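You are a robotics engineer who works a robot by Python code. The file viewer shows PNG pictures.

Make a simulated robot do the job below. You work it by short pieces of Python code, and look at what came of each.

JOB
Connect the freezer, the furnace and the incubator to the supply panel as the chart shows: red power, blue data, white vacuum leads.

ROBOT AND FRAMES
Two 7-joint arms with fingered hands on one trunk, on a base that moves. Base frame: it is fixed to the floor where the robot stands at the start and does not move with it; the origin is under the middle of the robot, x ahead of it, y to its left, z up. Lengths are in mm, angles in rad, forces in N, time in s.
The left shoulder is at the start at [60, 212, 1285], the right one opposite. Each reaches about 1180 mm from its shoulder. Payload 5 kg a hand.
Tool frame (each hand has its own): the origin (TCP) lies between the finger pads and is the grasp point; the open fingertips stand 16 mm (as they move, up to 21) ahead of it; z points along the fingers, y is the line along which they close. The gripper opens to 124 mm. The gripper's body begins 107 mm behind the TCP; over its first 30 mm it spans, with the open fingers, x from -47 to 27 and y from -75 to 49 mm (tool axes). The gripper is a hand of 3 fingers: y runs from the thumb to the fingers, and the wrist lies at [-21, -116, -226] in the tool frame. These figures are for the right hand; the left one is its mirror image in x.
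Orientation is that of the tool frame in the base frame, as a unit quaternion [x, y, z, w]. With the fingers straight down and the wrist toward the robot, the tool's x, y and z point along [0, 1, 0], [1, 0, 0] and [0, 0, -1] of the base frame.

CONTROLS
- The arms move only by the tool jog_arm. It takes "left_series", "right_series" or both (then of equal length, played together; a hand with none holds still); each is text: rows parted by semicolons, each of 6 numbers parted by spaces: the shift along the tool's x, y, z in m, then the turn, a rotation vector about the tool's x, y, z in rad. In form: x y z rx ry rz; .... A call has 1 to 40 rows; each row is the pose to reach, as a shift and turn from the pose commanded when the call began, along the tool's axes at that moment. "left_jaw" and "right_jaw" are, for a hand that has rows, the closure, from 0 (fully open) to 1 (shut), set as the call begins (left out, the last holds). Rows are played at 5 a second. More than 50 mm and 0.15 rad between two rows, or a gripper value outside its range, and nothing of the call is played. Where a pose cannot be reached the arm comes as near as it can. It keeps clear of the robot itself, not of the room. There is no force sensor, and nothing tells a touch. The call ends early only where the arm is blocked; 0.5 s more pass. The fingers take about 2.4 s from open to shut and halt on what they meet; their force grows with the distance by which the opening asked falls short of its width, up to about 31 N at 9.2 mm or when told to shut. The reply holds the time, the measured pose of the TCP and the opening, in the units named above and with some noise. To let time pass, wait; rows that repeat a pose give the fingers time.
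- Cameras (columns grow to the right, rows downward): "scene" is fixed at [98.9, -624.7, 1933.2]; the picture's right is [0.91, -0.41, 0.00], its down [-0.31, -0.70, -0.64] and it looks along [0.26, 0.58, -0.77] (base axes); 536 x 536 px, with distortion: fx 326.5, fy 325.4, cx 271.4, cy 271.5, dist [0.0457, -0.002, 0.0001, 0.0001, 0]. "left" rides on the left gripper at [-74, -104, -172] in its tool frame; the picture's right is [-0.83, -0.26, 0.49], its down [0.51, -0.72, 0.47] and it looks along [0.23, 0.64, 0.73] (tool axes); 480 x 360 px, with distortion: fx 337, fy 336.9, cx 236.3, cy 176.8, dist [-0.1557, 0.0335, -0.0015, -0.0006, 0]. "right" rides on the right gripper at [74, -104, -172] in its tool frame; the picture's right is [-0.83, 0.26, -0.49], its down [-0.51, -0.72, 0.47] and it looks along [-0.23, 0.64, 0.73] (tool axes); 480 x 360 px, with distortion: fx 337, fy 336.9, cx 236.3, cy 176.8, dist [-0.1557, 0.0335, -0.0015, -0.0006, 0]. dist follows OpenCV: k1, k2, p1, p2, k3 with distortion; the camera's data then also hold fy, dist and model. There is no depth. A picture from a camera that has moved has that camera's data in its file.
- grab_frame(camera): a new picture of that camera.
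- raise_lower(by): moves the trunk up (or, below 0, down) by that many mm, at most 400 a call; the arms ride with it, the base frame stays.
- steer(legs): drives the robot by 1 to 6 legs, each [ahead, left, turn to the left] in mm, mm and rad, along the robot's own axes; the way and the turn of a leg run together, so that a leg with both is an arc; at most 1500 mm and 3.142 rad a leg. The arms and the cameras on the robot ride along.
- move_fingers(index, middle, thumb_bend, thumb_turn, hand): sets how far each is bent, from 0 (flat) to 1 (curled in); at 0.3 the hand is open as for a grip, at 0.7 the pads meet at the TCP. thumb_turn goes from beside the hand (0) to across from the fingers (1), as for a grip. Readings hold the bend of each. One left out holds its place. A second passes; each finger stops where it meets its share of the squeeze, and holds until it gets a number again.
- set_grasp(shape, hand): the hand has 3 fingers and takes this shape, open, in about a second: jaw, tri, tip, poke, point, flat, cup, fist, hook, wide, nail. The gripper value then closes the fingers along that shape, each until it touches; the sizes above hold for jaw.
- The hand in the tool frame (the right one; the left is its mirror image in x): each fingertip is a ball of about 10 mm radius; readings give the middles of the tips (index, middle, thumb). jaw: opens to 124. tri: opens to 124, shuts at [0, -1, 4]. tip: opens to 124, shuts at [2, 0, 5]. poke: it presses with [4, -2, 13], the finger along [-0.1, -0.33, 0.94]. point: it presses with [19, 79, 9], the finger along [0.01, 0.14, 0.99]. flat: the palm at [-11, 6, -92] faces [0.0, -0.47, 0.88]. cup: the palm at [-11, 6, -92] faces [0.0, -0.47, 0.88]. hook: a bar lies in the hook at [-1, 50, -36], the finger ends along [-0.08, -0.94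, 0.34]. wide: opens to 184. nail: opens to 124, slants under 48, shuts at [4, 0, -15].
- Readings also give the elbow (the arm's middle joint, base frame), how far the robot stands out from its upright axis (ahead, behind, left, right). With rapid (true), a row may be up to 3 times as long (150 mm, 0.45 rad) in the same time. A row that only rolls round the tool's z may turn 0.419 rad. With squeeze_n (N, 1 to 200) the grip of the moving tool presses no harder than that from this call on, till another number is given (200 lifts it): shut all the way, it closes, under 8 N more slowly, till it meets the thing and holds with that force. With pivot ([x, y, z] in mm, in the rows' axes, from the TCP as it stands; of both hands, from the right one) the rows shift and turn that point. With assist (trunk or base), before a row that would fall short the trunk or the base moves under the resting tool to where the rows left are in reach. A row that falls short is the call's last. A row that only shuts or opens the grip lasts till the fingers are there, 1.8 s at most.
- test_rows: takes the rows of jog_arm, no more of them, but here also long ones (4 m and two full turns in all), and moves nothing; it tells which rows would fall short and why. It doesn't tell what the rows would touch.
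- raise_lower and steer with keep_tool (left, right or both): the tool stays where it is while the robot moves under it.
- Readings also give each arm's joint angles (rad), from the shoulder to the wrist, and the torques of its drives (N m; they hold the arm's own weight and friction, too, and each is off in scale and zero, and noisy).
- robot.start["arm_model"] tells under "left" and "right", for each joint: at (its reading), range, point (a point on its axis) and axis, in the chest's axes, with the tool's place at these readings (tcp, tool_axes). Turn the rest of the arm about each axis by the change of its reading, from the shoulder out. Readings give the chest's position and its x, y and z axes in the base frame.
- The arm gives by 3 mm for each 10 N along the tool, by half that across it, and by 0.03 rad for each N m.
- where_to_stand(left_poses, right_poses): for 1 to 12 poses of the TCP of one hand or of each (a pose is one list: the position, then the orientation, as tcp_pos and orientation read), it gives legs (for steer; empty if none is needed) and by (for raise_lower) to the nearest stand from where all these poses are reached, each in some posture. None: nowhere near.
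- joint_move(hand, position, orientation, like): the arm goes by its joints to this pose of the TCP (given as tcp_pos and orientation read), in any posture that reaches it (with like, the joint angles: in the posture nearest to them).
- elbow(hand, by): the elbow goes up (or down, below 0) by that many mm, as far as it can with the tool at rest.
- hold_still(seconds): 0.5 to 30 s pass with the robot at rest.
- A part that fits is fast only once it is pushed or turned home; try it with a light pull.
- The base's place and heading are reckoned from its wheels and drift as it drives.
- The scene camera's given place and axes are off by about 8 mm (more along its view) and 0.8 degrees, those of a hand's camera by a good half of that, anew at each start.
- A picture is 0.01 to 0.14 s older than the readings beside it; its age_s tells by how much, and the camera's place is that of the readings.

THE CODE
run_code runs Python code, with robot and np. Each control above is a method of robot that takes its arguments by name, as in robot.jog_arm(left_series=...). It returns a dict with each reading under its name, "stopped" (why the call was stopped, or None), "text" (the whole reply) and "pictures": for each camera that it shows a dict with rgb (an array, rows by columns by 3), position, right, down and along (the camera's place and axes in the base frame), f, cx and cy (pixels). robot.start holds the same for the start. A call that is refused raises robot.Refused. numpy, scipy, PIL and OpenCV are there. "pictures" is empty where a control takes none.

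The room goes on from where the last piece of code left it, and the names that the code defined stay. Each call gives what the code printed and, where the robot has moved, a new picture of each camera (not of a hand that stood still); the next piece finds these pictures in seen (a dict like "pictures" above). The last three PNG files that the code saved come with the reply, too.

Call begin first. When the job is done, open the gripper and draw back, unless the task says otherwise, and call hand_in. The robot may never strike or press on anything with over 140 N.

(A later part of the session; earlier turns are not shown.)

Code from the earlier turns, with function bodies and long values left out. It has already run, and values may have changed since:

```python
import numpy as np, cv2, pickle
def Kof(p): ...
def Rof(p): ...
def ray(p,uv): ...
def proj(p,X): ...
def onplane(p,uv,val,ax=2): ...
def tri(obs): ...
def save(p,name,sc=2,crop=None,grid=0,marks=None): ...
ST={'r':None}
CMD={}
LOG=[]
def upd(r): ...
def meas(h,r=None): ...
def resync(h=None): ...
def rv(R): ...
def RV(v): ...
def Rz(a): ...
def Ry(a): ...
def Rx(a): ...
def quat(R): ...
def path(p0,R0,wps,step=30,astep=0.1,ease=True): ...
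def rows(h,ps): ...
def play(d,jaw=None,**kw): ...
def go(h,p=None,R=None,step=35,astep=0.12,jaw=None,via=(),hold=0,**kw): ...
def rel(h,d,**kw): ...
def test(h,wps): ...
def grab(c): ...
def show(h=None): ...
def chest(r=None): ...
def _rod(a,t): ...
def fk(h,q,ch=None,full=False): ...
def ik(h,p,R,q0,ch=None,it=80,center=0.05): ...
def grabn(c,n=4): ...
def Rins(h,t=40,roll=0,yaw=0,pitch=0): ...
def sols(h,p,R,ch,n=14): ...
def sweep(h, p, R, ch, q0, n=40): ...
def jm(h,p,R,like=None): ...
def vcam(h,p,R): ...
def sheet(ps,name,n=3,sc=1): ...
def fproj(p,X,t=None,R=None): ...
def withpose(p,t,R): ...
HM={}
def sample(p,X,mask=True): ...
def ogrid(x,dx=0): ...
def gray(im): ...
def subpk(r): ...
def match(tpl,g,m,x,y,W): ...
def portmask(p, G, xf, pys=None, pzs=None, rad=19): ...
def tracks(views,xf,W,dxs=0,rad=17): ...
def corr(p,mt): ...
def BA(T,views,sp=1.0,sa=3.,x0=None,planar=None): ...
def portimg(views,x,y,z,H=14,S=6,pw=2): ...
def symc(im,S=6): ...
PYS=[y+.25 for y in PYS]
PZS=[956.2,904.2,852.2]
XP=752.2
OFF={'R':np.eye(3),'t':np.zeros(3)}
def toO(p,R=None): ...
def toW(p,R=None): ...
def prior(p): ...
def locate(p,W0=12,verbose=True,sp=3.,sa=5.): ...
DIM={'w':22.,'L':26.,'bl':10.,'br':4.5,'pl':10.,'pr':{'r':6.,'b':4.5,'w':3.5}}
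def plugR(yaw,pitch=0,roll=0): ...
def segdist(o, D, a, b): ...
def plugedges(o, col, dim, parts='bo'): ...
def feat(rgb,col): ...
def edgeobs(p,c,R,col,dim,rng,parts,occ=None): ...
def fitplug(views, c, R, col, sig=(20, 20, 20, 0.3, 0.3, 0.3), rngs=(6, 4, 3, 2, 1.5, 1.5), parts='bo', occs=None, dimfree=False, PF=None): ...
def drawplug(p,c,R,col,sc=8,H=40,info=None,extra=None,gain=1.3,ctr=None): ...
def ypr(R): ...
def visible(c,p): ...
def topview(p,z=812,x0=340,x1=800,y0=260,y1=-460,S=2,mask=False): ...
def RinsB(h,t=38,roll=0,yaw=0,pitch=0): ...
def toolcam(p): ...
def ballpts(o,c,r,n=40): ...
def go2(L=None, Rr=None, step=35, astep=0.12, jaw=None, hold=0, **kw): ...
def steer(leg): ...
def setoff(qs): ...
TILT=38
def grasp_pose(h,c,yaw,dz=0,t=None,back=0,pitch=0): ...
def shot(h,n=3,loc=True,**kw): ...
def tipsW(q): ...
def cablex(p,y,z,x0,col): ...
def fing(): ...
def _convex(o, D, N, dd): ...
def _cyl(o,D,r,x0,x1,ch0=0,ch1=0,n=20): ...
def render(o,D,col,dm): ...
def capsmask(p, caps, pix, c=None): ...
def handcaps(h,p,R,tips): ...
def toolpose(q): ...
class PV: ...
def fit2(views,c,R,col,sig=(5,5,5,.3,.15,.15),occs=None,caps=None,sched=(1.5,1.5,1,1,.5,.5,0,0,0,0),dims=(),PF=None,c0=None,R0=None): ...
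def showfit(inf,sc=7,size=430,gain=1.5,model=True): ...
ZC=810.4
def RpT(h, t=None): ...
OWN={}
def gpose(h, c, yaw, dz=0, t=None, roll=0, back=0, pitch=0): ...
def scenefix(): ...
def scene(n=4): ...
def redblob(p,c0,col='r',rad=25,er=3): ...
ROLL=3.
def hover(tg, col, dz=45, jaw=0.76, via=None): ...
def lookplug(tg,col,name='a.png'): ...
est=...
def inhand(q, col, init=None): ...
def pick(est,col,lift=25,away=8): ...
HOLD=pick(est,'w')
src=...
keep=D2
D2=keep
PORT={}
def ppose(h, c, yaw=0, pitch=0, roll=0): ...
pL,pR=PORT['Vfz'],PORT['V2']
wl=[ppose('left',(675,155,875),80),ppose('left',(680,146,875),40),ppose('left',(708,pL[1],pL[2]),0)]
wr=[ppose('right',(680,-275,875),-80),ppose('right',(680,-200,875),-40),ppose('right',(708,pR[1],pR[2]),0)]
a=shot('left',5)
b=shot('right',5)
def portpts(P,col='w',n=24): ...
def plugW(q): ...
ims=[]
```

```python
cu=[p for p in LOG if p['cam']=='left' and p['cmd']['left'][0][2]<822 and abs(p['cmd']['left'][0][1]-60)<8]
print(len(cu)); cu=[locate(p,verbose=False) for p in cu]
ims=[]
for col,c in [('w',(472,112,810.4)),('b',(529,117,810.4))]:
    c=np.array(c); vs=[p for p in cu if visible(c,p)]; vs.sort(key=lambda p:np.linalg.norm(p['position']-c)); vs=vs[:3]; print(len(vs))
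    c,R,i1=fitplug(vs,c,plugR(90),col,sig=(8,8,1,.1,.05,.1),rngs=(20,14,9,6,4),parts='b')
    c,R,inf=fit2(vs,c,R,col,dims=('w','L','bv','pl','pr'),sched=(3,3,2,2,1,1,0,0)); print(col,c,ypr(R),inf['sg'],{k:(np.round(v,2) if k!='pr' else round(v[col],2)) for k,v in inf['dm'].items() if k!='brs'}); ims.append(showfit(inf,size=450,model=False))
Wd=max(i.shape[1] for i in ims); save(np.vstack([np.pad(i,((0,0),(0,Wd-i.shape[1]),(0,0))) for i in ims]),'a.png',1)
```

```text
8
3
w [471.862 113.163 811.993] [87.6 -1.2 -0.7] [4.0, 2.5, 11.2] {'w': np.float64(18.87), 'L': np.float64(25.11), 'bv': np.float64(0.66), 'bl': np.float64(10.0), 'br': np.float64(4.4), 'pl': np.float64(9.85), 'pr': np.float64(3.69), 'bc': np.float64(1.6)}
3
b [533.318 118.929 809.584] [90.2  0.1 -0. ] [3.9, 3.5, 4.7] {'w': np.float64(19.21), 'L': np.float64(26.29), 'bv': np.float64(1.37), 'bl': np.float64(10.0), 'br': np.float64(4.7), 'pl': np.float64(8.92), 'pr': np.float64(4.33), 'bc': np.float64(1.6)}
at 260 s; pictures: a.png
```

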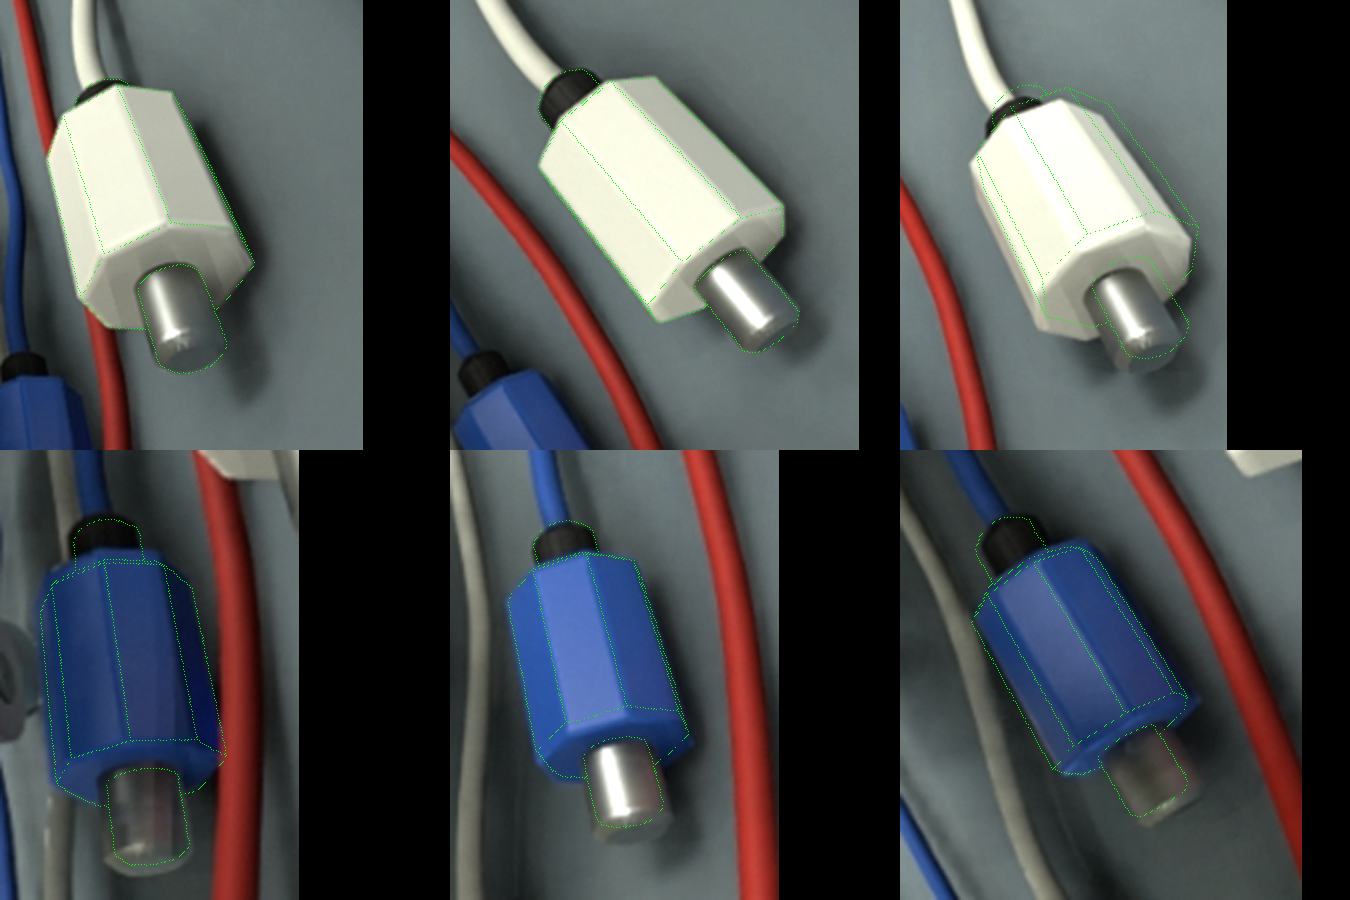

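```python
D2.update(L=25.8,w=19.4,pl=10.1); D2['pr']={'w':3.8,'b':4.9,'r':6.0}; TIPL=D2['L']/2+D2['pl']; DIM.update(w=19.4,L=25.8,pl=10.1,br=4.6); DIM['pr']=D2['pr']
def stereo(own,obs,col,P=None,upd_hold=True,sig=(2,.6,2,.1,.06,.06)):
    h=own['cam']; pT,RT=toolpose(own); cT,Rp=HOLD[h]; c,R=pT+RT@cT,RT@Rp
    vs=[own]; occs=[OWN[h]]; caps=[None]
    if obs is not None:
        vs.append(obs); occs.append(HM[obs['cam']]); caps.append(handcaps(h,pT,RT,own['rd'][h+'_fingertips']))
    c,R,inf=fit2(vs,c,R,col,sig=sig,occs=occs,caps=caps,PF=RT,sched=(1,1,.5,.5,0,0,0))
    n=(RT.T@(c-pT),RT.T@R); tip=c+TIPL*R[:,0]
    print(h,'in tool',n[0].round(2),'turn',ypr(Rp.T@n[1]),'ypr W',ypr(R),'tip-port',None if P is None else (tip-P).round(2),'sg',inf['sg'],'nloc',[v.get('nloc') for v in vs])
    if upd_hold: HOLD[h]=n
    return c,R,inf
ims=[]
for own,obs,P in [(a,b,pL),(b,a,pR)]:
    stereo(own,None,'w',P,upd_hold=False)
    c,R,inf=stereo(own,obs,'w',P); ims.append(showfit(inf,size=350,gain=2))
save(np.hstack(ims),'a.png',1)
```

```text
left in tool [-1.83  0.43  5.12] turn [-1.2 -2.  -1.7] ypr W [-1.2 -1.9 -1.8] tip-port [-22.63   1.42   0.02] sg [2.1] nloc [25]
left in tool [-0.82  1.28  6.85] turn [ 0.4 -0.3 -1. ] ypr W [ 0.4 -0.2 -1.1] tip-port [-20.75   1.18   0.01] sg [2.3, 4.8] nloc [25, 15]
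right in tool [ 2.39 -1.23  7.05] turn [ 1.4  0.7 -1.4] ypr W [ 0.9  0.9 -1.2] tip-port [-20.11  -1.31   2.91] sg [2.7] nloc [15]
right in tool [ 2.53 -0.95  7.2 ] turn [ 2.3  0.1 -1.2] ypr W [ 1.8  0.3 -1. ] tip-port [-20.14  -0.66   2.47] sg [2.9, 1.8] nloc [15, 25]
at 260 s; pictures: a.png
```

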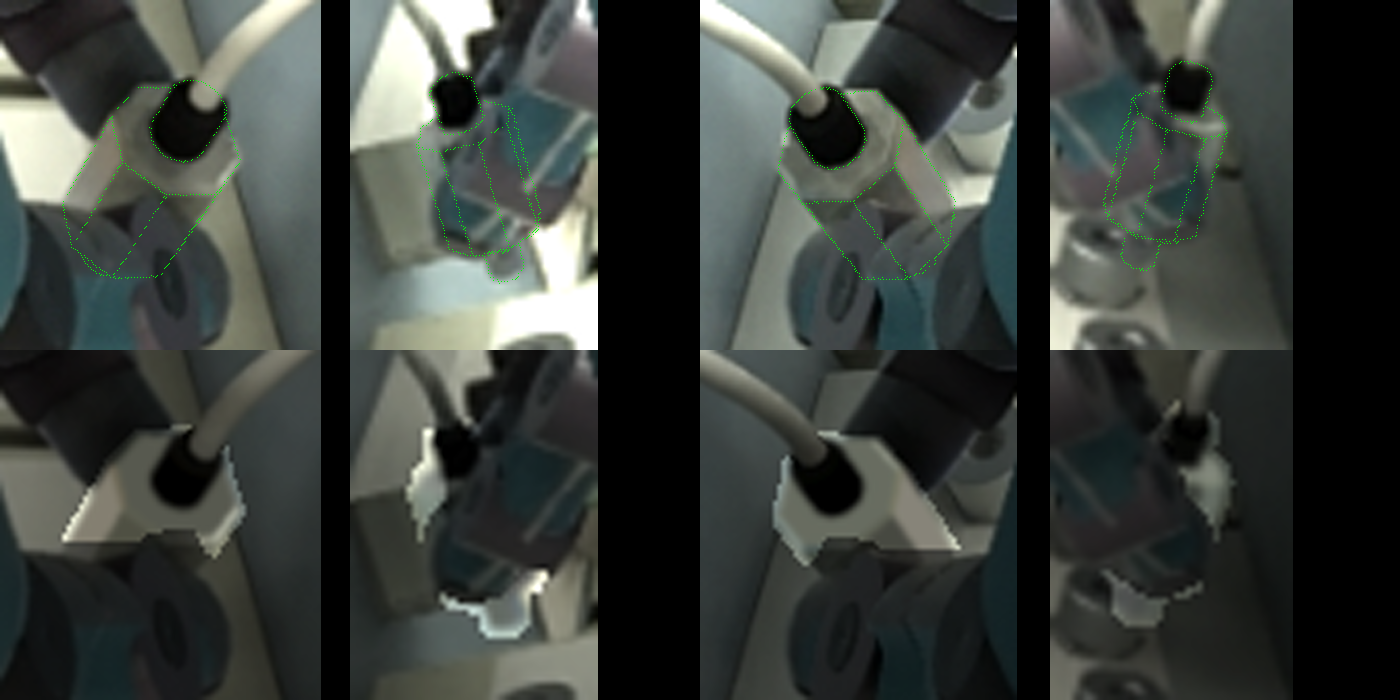

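```python
def servo_pose(h,c,R,P,gap,rot=0.8):
    a=R[:,0]; w=np.cross(a,[1,0,0])*rot; dR=RV(w); tip=c+TIPL*a; p0,Ra=toW(*CMD[h])
    return toO(P-[gap,0,0]+dR@(p0-tip),dR@Ra)
cl,Rl=plugW(a); cr_,Rr=plugW(b)
go2([servo_pose('left',cl,Rl,pL,3)],[servo_pose('right',cr_,Rr,pR,3)],step=5,hold=4)
def both(col,PL,PR,n=4,name='a.png'):
    a=shot('left',n); b=shot('right',n); out={}; ims=[]
    for own,obs,P in [(a,b,PL),(b,a,PR)]:
        if P is None: continue
        c,R,inf=stereo(own,obs,col,P); out[own['cam']]=(c,R)
        ims.append(np.hstack([drawplug(own,c,R,col,5,36,gain=1.8),drawplug(obs,c,None,col,9,20,gain=2,ctr=P-[8,0,0]),drawplug(obs,c,R,col,9,20,extra=portpts(P,col),gain=2,ctr=P-[8,0,0])]))
    save(np.vstack(ims),name,1); return out,a,b
o,a,b=both('w',pL,pR)
```

```text
left in tool [-1.15  0.65  6.62] turn [-1.9 -0.8  2. ] ypr W [-2.1 -0.9  0.9] tip-port [-2.99 -0.68 -0.84] sg [2.3, 5.5] nloc [29, 26]
right in tool [ 2.61 -1.1   7.28] turn [-0.4  0.  -1. ] ypr W [ 0.3  0.2 -2. ] tip-port [-2.99  0.37  0.32] sg [3.2, 1.5] nloc [26, 29]
at 263 s; pictures: scene, right, left, a.png
```

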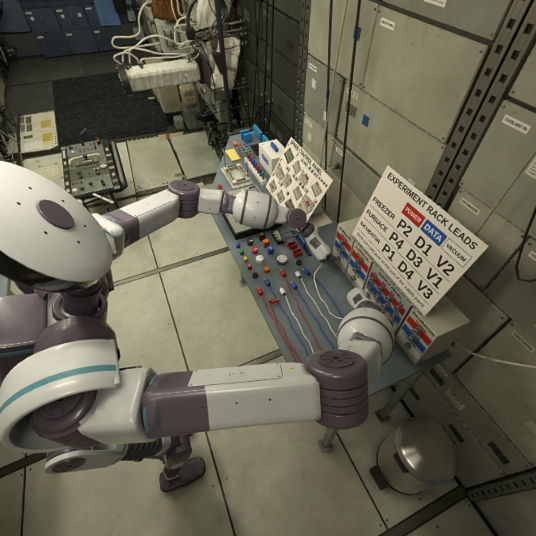

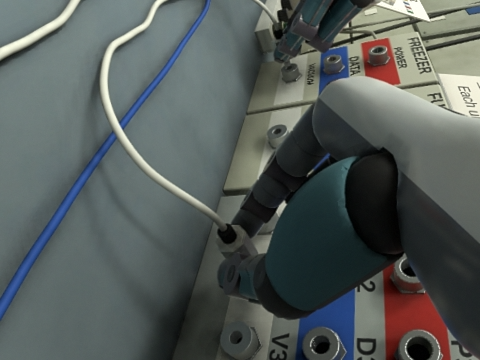

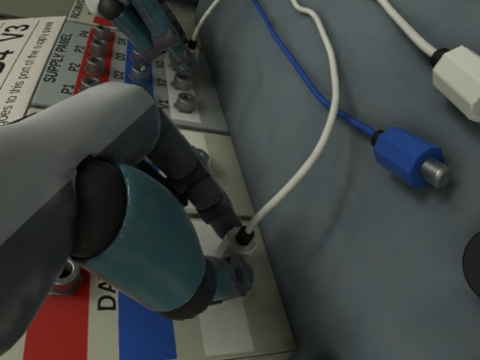

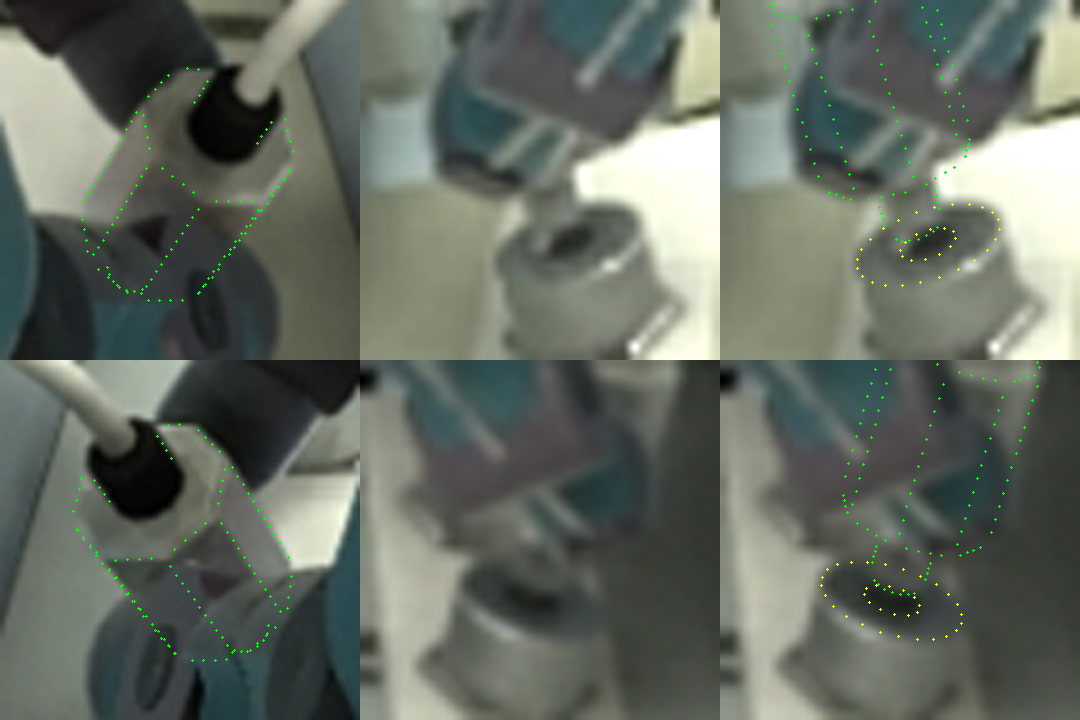

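```python
def shift(h,d): return (CMD[h][0]+OFF['R']@np.array(d,float),CMD[h][1])
go2([shift('left',(0,0.4,0.6))],[shift('right',(9,-0.2,-0.2))],step=2,hold=4); fing()
o,a,b=both('w',pL,pR); print(ST['r']['right_joint torques'])
```

```text
left open 15.3 [-3.3, 16.0, 5.2] [1.1, -18.5, 3.6] [0.66, 1.0, 0.65, 1.0]
right open 14.2 [3.7, 14.9, 4.2] [-1.1, -16.4, 3.0] [0.66, 1.0, 0.65, 1.0]
left in tool [-1.45  0.49  6.15] turn [-0.7 -0.5  0.4] ypr W [-2.8 -1.4  1.3] tip-port [-3.33  0.03 -0.1 ] sg [2.2, 5.3] nloc [26, 33]
right in tool [ 3.5  -1.7   6.42] turn [ 0.5 -1.  -3.3] ypr W [ 0.8 -0.8 -5.2] tip-port [ 3.72 -1.22  0.04] sg [3.8, 1.5] nloc [33, 26]
[48.38, 1.91, 12.08, -5.78, 0.32, 0.41, 0.05]
at 265 s; pictures: scene, right, a.png
```

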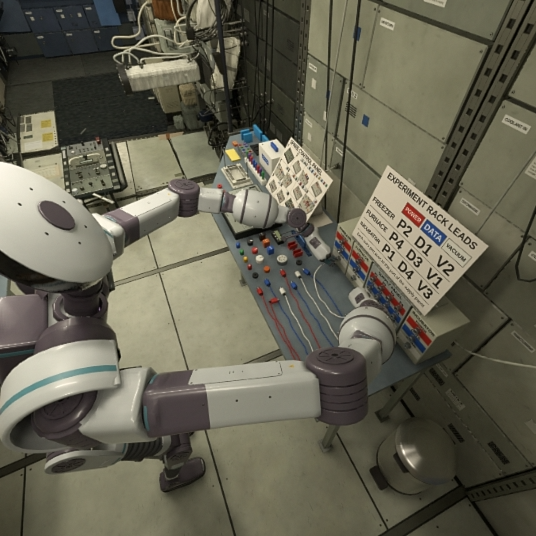

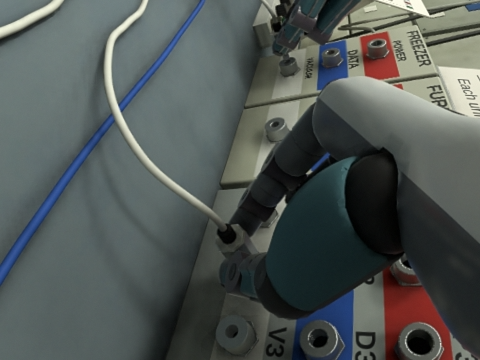

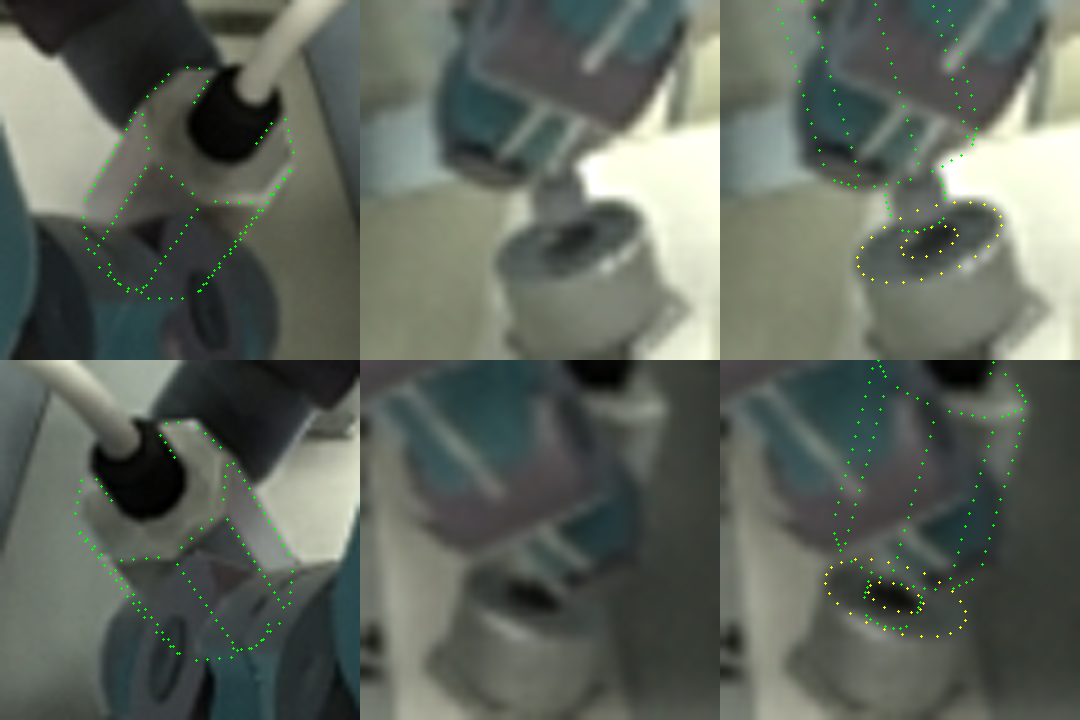

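```python
def toolerr(q):
    pT,RT=toolpose(q); p0,Ra=toW(*CMD[q['cam']]); return (pT-p0).round(1),(rv(RT@Ra.T)*1000).round(0)
print(toolerr(b))
go2(None,[shift('right',(4,0,0))],step=2,hold=4); fing()
o,a,b=both('w',None,pR); print(ST['r']['right_joint torques'],toolerr(b))
```

```text
(array([ 1.2, -0.4,  2.3]), array([ 4., -6., -2.]))
left open 15.3 [-3.3, 16.0, 5.2] [1.1, -18.5, 3.6] [0.66, 1.0, 0.65, 1.0]
right open 14.2 [3.7, 14.9, 4.2] [0.1, -16.4, 2.8] [0.66, 1.0, 0.65, 1.0]
right in tool [ 3.74 -1.94  6.45] turn [-1.4  0.5 -1.4] ypr W [-0.6 -0.2 -6.7] tip-port [ 5.38 -1.65 -0.15] sg [3.5, 1.5] nloc [30, 23]
[50.17, 0.76, 12.28, -7.97, 0.31, -0.22, -0.15] (array([-1. , -0.1,  2. ]), array([ 3., -5., -2.]))
at 267 s; pictures: scene, a.png
```

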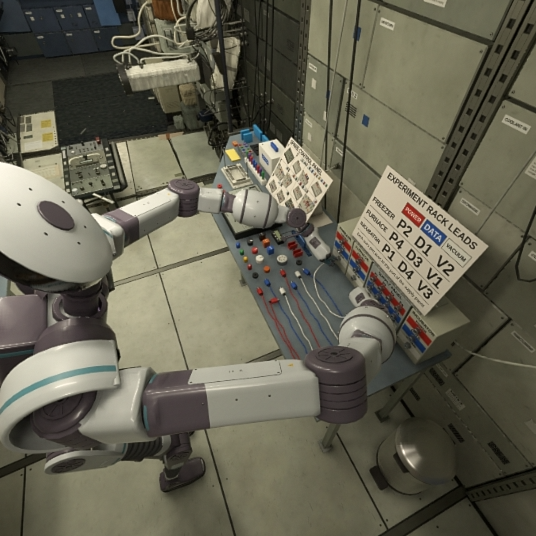

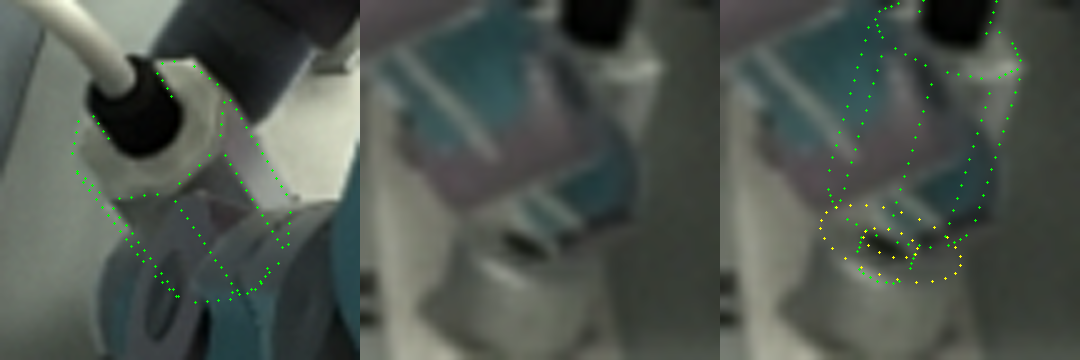

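```python
def bootuv(q):
    h=q['cam']; cT,Rp=HOLD[h]; u,v=fproj(toolcam(q),cT-Rp[:,0]*17); g=q['rgb'].astype(float).max(2); yy,xx=np.mgrid[:360,:480]
    m=(np.hypot(xx-u,yy-v)<11); lo=np.percentile(g[m],10); w=np.clip(1-(g-lo)/25,0,1)*m; return np.array([(w*xx).sum(),(w*yy).sum()])/w.sum()
for q in [p for p in LOG if p['cam']=='right'][-5:]: print(bootuv(q).round(2))
def state(h,P,n=2):
    q=shot(h,n); c,R=plugW(q); print(h,'tip-port (as held)',(c+TIPL*R[:,0]-P).round(1),'toolerr',*toolerr(q),'boot',bootuv(q).round(2),'open',q['rd'][h+'_opening'],'tq',q['rd'][h+'_joint torques'][:4],'n',q['nloc']); return q
for i in range(2):
    go2(None,[shift('right',(3,0,0))],step=2,hold=3); q=state('right',pR)
o,a,b=both('w',None,pR)
```

```text
[228.02 233.15]
[227.58 235.23]
[227.48 235.05]
[227.23 235.25]
[226.56 234.85]
right tip-port (as held) [ 6.3 -1.6  0.3] toolerr [-3.   0.   2.6] [ 4. -1. -3.] boot [226.31 234.31] open 14.3 tq [50.99, 2.04, 13.5, -10.27] n 37
right tip-port (as held) [10.8 -1.2  0.3] toolerr [-1.5  0.4  2.6] [ 5. -0. -0.] boot [226.22 234.25] open 14.3 tq [50.32, 2.74, 11.48, -9.57] n 33
right in tool [ 4.71 -1.84  6.16] turn [ 0.4 -1.5  1.1] ypr W [-0.3 -2.  -5.5] tip-port [ 9.86 -0.96 -0.67] sg [4.0, 1.6] nloc [33, 22]
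at 269 s; pictures: scene, right, a.png
```

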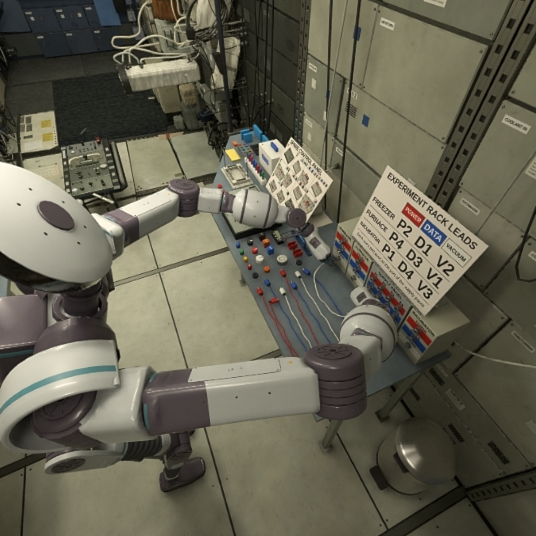

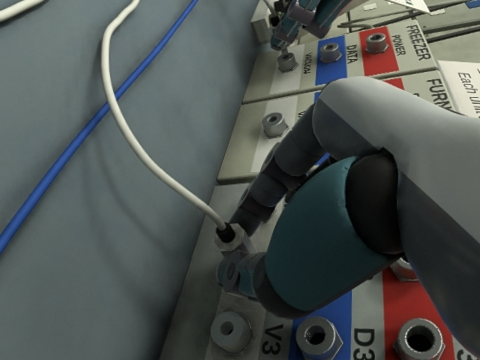

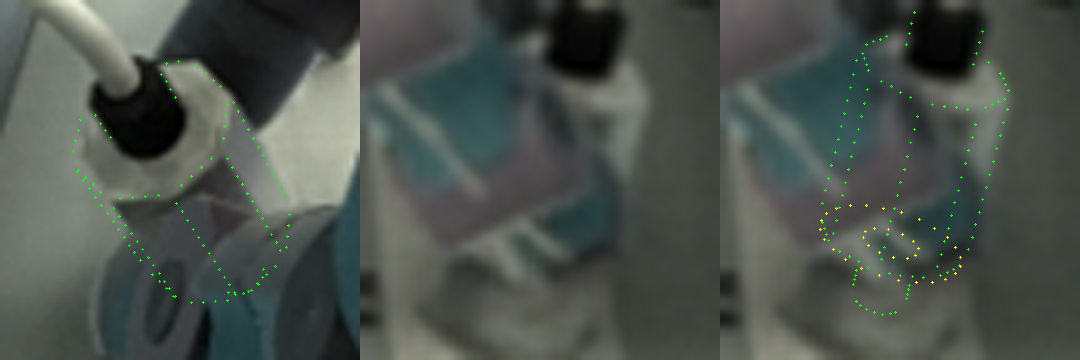

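```python
go2(None,[shift('right',(3,0,0))],step=2,hold=3); q=state('right',pR)
for d in (-4,-3,-2):
    go2(None,[shift('right',(d,0,0))],step=2,hold=3); q=state('right',pR)
```

```text
right tip-port (as held) [10.3 -0.7 -0.6] toolerr [-4.   0.7  2.6] [ 3. -1. -3.] boot [225.08 233.39] open 14.4 tq [52.9, 2.75, 13.6, -10.91] n 34
right tip-port (as held) [ 9.7 -1.  -0.7] toolerr [-0.7  0.5  2.4] [ 4. -4. -4.] boot [225.57 233.67] open 14.3 tq [49.27, 3.34, 12.13, -8.19] n 37
right tip-port (as held) [ 9.6 -1.  -1. ] toolerr [2.2 0.4 2.1] [ 4. -5. -3.] boot [226.36 234.12] open 14.2 tq [46.67, 2.67, 10.48, -5.46] n 36
right tip-port (as held) [ 9.2 -1.1 -1.3] toolerr [3.8 0.3 1.8] [ 4. -5. -3.] boot [226.76 234.9 ] open 14.2 tq [45.46, 1.51, 10.21, -4.25] n 37
at 275 s; pictures: scene
```

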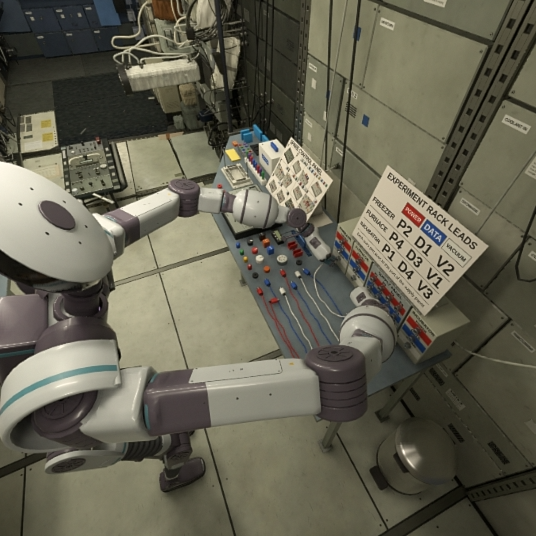

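```python
go2(None,[shift('right',(2,0,0))],step=2,hold=1)
go2(None,[CMD['right']],jaw=0.76,hold=4)
go2(None,[shift('right',(-15,0,35))],step=10,hold=3)
b=shot('right',4)
def seat(views,P,col,occs=None):
    c=P-[D2['L']/2,0,0]; best=None
    for roll in (0,22):
        r=fit2(views,c,plugR(0,0,roll),col,sig=(3,.4,.4,.4,.03,.03),occs=occs or [HM[v['cam']] for v in views],sched=(1,1,.5,0,0))
        if best is None or sum(r[2]['sg'])<sum(best[2]['sg']): best=r
    c,R,inf=best; print('seat: body front - port',(c+R[:,0]*D2['L']/2-P).round(2),'ypr',ypr(R),inf['sg']); return c,R,inf
c,R,inf=seat([b],pR,'w'); im1=showfit(inf,size=400,gain=1.8,model=False)
a=shot('left',4); c,R,inf=seat([a,b],pR,'w'); save(np.hstack([im1,showfit(inf,size=400,gain=1.8,model=False)]),'b.png',1)
o,a,b=both('w',pL,None)
```

```text
seat: body front - port [1.2  0.55 0.64] ypr [ 0.8  3.5 -2.3] [5.2]
seat: body front - port [-0.16  0.12 -0.09] ypr [ 1.2  0.3 -0.8] [3.7, 5.4]
left in tool [-1.32  0.47  6.4 ] turn [0.7 0.4 0.2] ypr W [-2.1 -0.9  1.4] tip-port [-3.38  0.64 -0.78] sg [2.4, 3.9] nloc [20, 26]
at 279 s; pictures: scene, right, b.png, a.png
```

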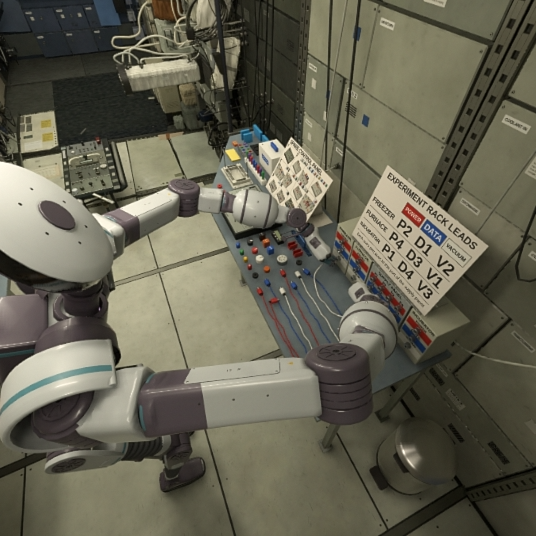

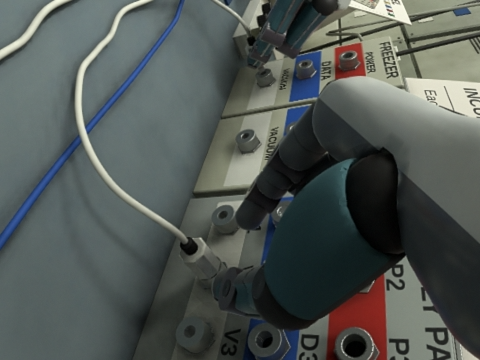

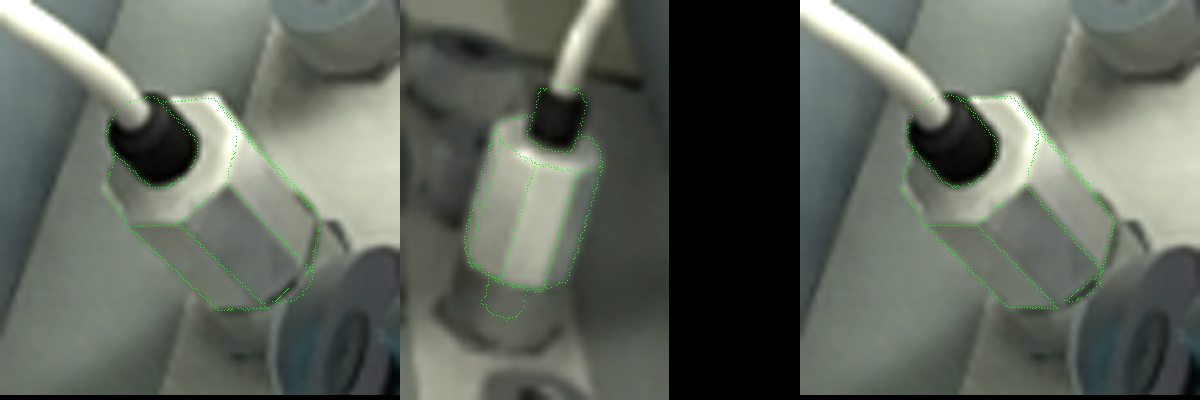

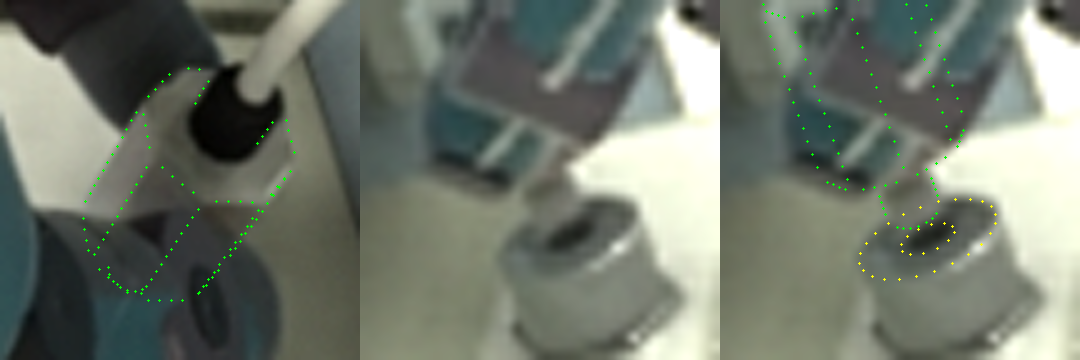

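```python
def mv(h,pose,**kw): return go2([pose] if h=='left' else None,[pose] if h=='right' else None,**kw)
def depth(h,P,n=2):
    q=state(h,P,n); c,R=plugW(q); return (c+TIPL*R[:,0]-P)
def push(h,P,gap):
    # the pin stands gap mm before the bore, unloaded
    at=-gap
    def to(d):
        nonlocal at; mv(h,shift(h,(d-at,0,0)),step=2.5,hold=2); at=d; return depth(h,P)
    e=to(4.)
    if e[0]<1.3:
        print('NOT ENTERED'); to(-gap); return False
    to(11.); e=to(17.)
    if e[0]<9.: e=to(20.)
    if e[0]<9.:
        print('NOT HOME'); to(e[0]); return False
    top=e[0]; e=to(top-2.8); ok=top-e[0]<1.9; print('pull: gave',round(top-e[0],2),'OK' if ok else 'LOOSE')
    mv(h,shift(h,(2.6,0,0)),step=2.5,hold=0); return ok
def release(h,jaw=0.76,d=(-15,0,35)):
    mv(h,CMD[h],jaw=jaw,hold=4); mv(h,shift(h,d),step=10,hold=2)
c,R=o['left']; mv('left',servo_pose('left',c+[0,-.3,.3],R,pL,3,rot=.6),step=3,hold=3)
depth('left',pL)
ok=push('left',pL,3); print(ok)
```

```text
left tip-port (as held) [-1.8 -1.2 -0.6] toolerr [ 1.3 -0.  -1.3] [-9. -1. -1.] boot [243.25 236.73] open 14.4 tq [40.14, 7.62, 16.5, 3.42] n 29
left tip-port (as held) [3.  0.1 0.1] toolerr [-0.9  1.1 -0.5] [-5.  1.  2.] boot [243.47 236.86] open 14.2 tq [42.14, 5.27, 17.39, 4.95] n 32
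left tip-port (as held) [6.9 0.6 0.7] toolerr [-4.   1.6  0.1] [-5.  4.  2.] boot [244.22 237.58] open 13.2 tq [44.44, 3.73, 19.48, 2.56] n 31
left tip-port (as held) [12.1  0.1  0.9] toolerr [-4.8  1.2  0.4] [-4.  4.  1.] boot [245.02 236.57] open 13.4 tq [46.64, 5.86, 19.04, 0.66] n 38
left tip-port (as held) [11.   0.7  0.8] toolerr [1.8 1.8 0.2] [-4. -0.  2.] boot [244.22 237.44] open 12.9 tq [40.57, 5.62, 17.16, 5.55] n 36
pull: gave 1.06 OK
True
at 287 s; pictures: scene, left
```

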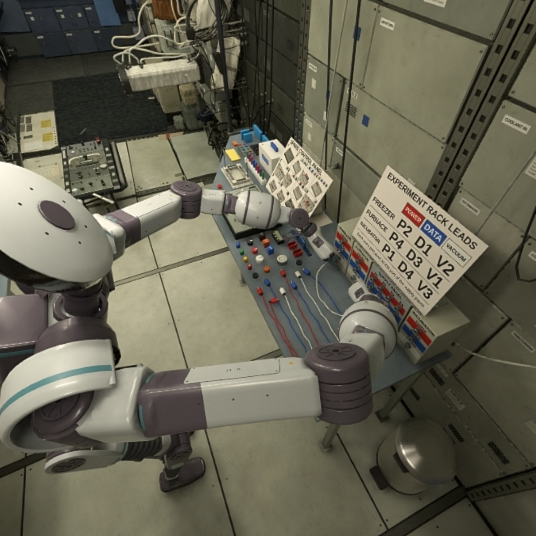

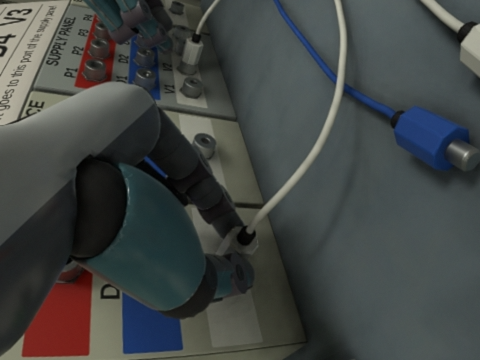

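```python
mv('left',shift('left',(-4.5,0,0)),step=2.5,hold=2); e=depth('left',pL)
mv('left',shift('left',(2.5,0,0)),step=2.5,hold=0)
release('left')
a=shot('left',4); b=shot('right',4); c,R,inf=seat([a,b],pL,'w'); save(showfit(inf,size=400,gain=1.8,model=False),'b.png',1)
go2([gpose('left',(620,170,980),20)],[gpose('right',(620,-330,980),-30)],hold=2); show()
sc=scene(3); save(topview(sc,808),'a.png',1)
```

```text
left tip-port (as held) [10.6  0.6 -0. ] toolerr [ 3.3  1.6 -0.7] [-6. -3.  3.] boot [243.68 237.41] open 12.5 tq [38.12, 5.51, 15.35, 7.15] n 37
seat: body front - port [-0.84  0.43  0.64] ypr [-0.7  1.2  0.9] [2.5, 4.1]
left pos [620.4 168.6 984.7] err [1.319 0.17  0.775] aerr [-0.003 -0.004  0.003] open 29.9 q [1.943, 1.016, -1.778, 1.81, 1.073, -0.515, -0.363] elbow [139.2, 518.1, 1273.4]
right pos [ 620.7 -327.4  984.8] err [1.517 0.867 0.761] aerr [ 0.002 -0.008  0.001] open 31.8 q [2.325, 0.878, -2.304, 1.852, 0.656, -0.452, 0.391] elbow [174.0, -643.5, 1379.9]
t 295.1 chest [-159.3, -79.8, 1295.8] base [-200.4, -78.7, 0.005]
at 295 s; pictures: scene, right, left, b.png, a.png
```

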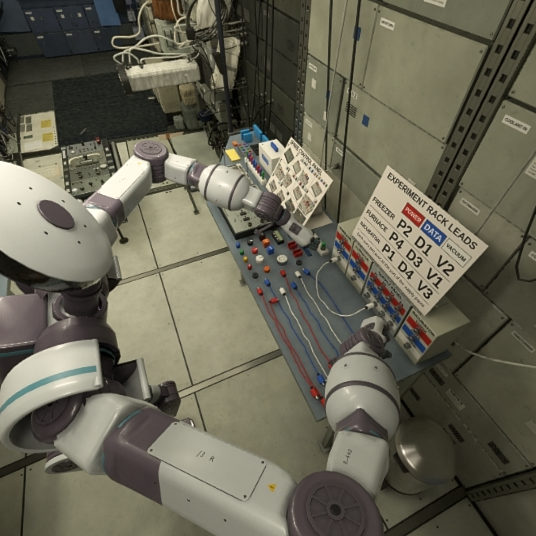

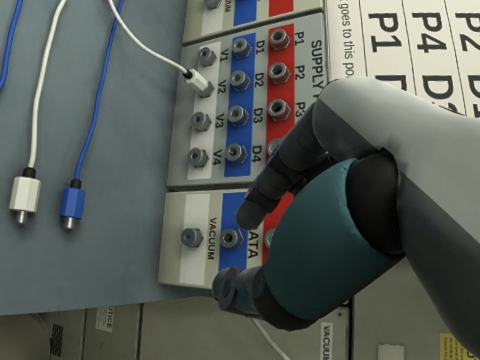

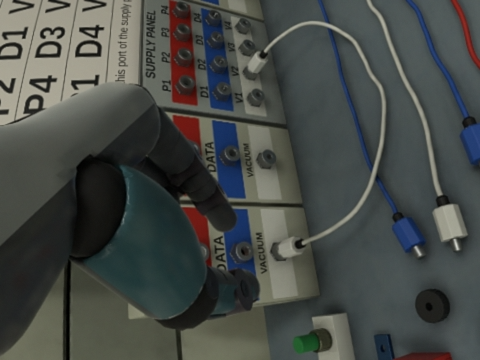

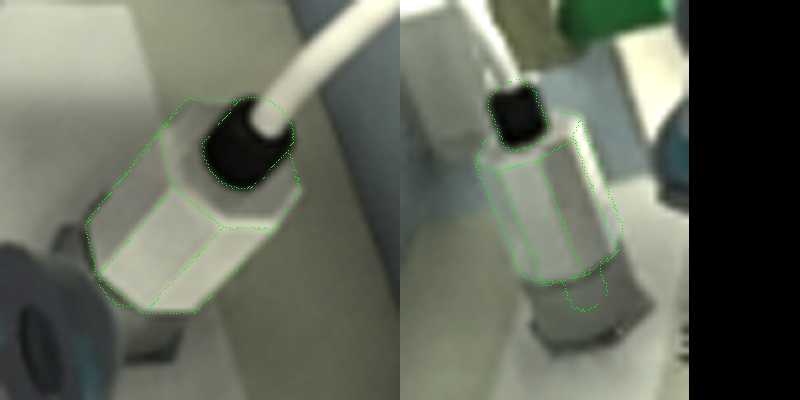

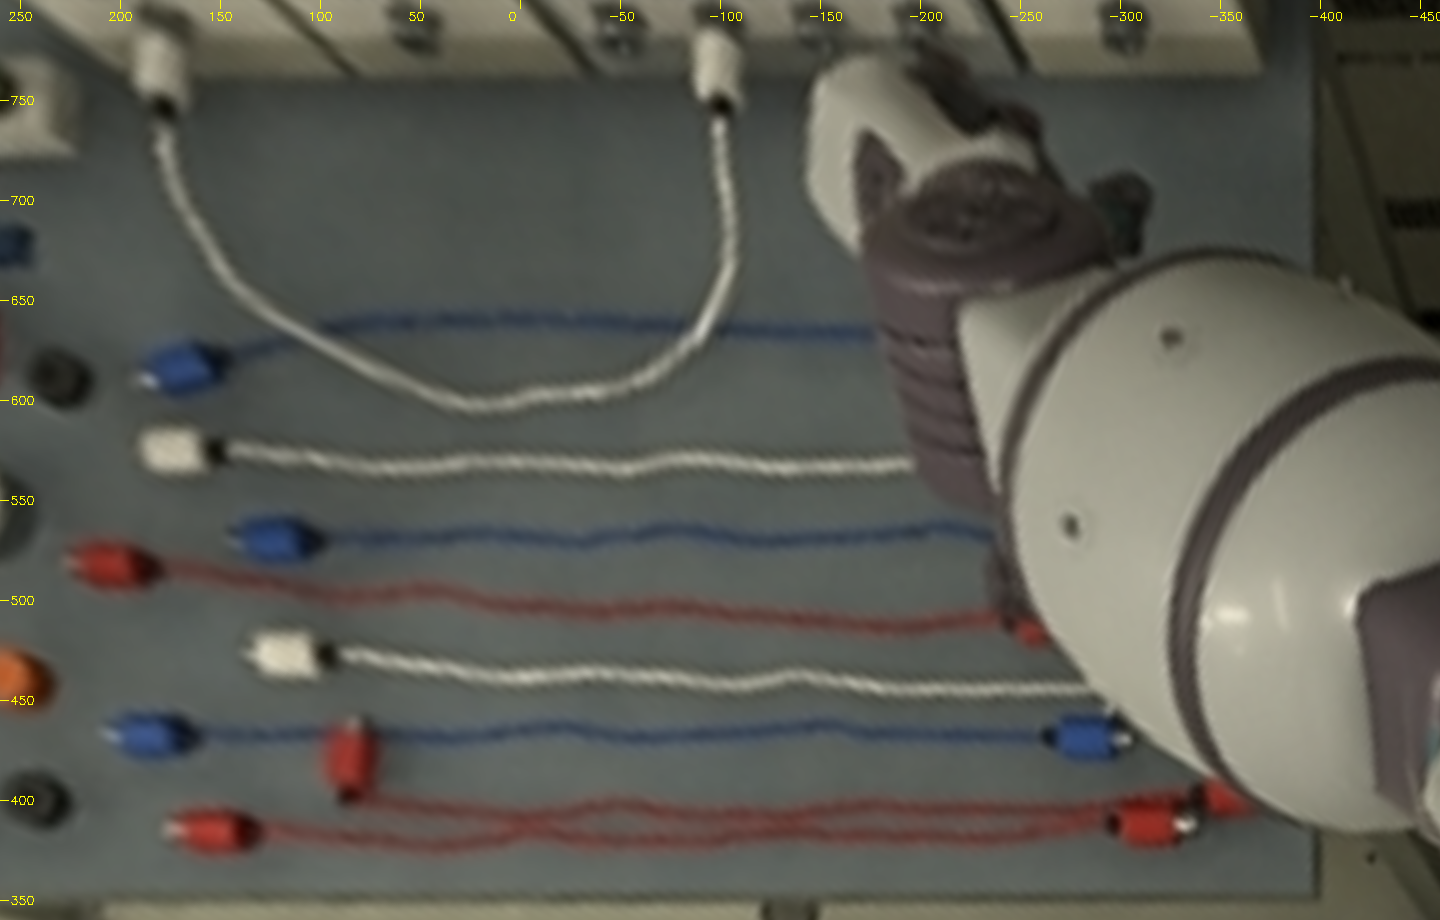

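```python
def push(h,P,gap):
    at=-gap
    def to(d,look=True):
        nonlocal at; mv(h,shift(h,(d-at,0,0)),step=2.5,hold=2); at=d; return depth(h,P) if look else None
    e=to(4.)
    if e[0]<1.3:
        print('NOT ENTERED'); to(-gap); return False
    to(11.); e=to(17.)
    if e[0]<9.: e=to(20.)
    if e[0]<9.:
        print('NOT HOME'); to(e[0]); return False
    top=e[0]; e=to(8.); ok=top-e[0]<2.2; print('pull: gave',round(top-e[0],2),'OK' if ok else 'LOOSE')
    e=to(16.); to(11.,False); return ok and e[0]>9
est=hover({'right':(574,-300,-90)},'w',via={'right':[gpose('right',(574,-300,920),-90)]}); show('right')
```

```text
right plug [ 575.5 -299.6  809.5] ypr [-90.6  -0.   -0.1] sg [6.7] nloc 26 tool-cmd [ 0.2 -0.5  1.2]
right pos [ 574.5 -298.6  858.4] err [-0.821 -0.533 -1.085] aerr [-0.001  0.001 -0.005] open 31.8 q [1.936, 0.572, -2.063, 1.735, 0.574, -1.491, 1.264] elbow [277.4, -521.2, 1259.3]
t 299.0 chest [-159.5, -79.8, 1296.1] base [-200.4, -78.8, 0.005]
at 299 s; pictures: scene, right, a.png
```

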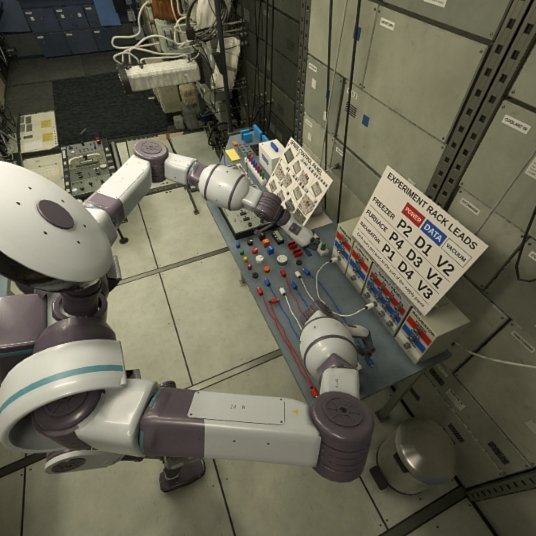

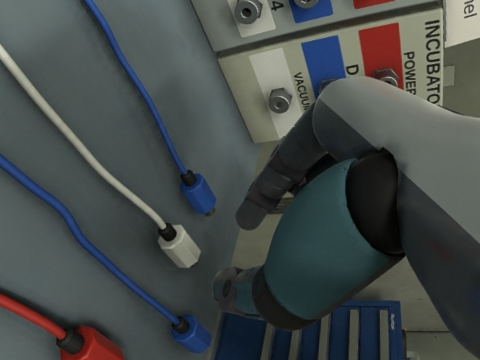

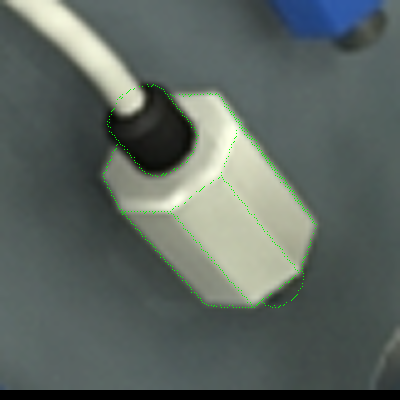

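```python
def pick(est,col,lift=25,away=0,jaw=0.795,back=1.5):
    w={h:(np.array([c[0]-e[0]*.7,c[1]-e[1]*.7,ZC]),yaw) for h,(c,yaw,e) in est.items()}
    G=lambda h,dz,dx=0:[gpose(h,w[h][0]+[dx,0,0],w[h][1],dz,roll=ROLL,back=back)] if h in w else None
    if not go2(G('left',24),G('right',24),step=15,jaw=jaw,hold=2): return
    if not go2(G('left',3),G('right',3),step=6,hold=2): return
    for h in w: print(h,'before closing: err',(meas(h)[0]-CMD[h][0]).round(1),'open',ST['r'][h+'_opening'])
    go2(G('left',0.),G('right',0.),step=3,jaw=1.0,hold=6); fing()
    go2(G('left',lift,-away),G('right',lift,-away),step=10,hold=3)
    ims=[]
    for h in w:
        q=shot(h,loc=False); c,R,inf=inhand(q,col); HOLD[h]=(c,R); ims.append(showfit(inf,size=450,gain=1.8,model=False))
    save(np.hstack(ims),'b.png',1); return True
pick(est,'w',back=2.5)
go2(None,[shift('right',(0,-27,0))],step=6,hold=2)
est=hover({'left':(574,143,90)},'w',via={'left':[gpose('left',(574,150,930),90)]})
```

```text
right before closing: err [0.5 0.5 0.6] open 23.3
left open 29.9 [-1.0, 24.7, 5.4] [0.2, -26.0, 4.0] [0.59, 0.93, 0.61, 1.0]
right open 11.6 [2.3, 15.4, 5.4] [-1.0, -16.9, 2.7] [0.65, 0.99, 0.65, 1.0]
right in hand [ 1.3 -2.5  7.6] ypr [-0.8  1.3 -4. ] tips in plug [[-3.3, 17.1, 3.5], [-1.7, -17.4, 2.5]] open 13.0 sg [5.1]
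left plug [574.4 140.  810.3] ypr [90.3 -1.  -0.5] sg [5.2] nloc 36 tool-cmd [-0.2 -0.8  0.1]
at 311 s; pictures: scene, right, left, b.png, a.png
```

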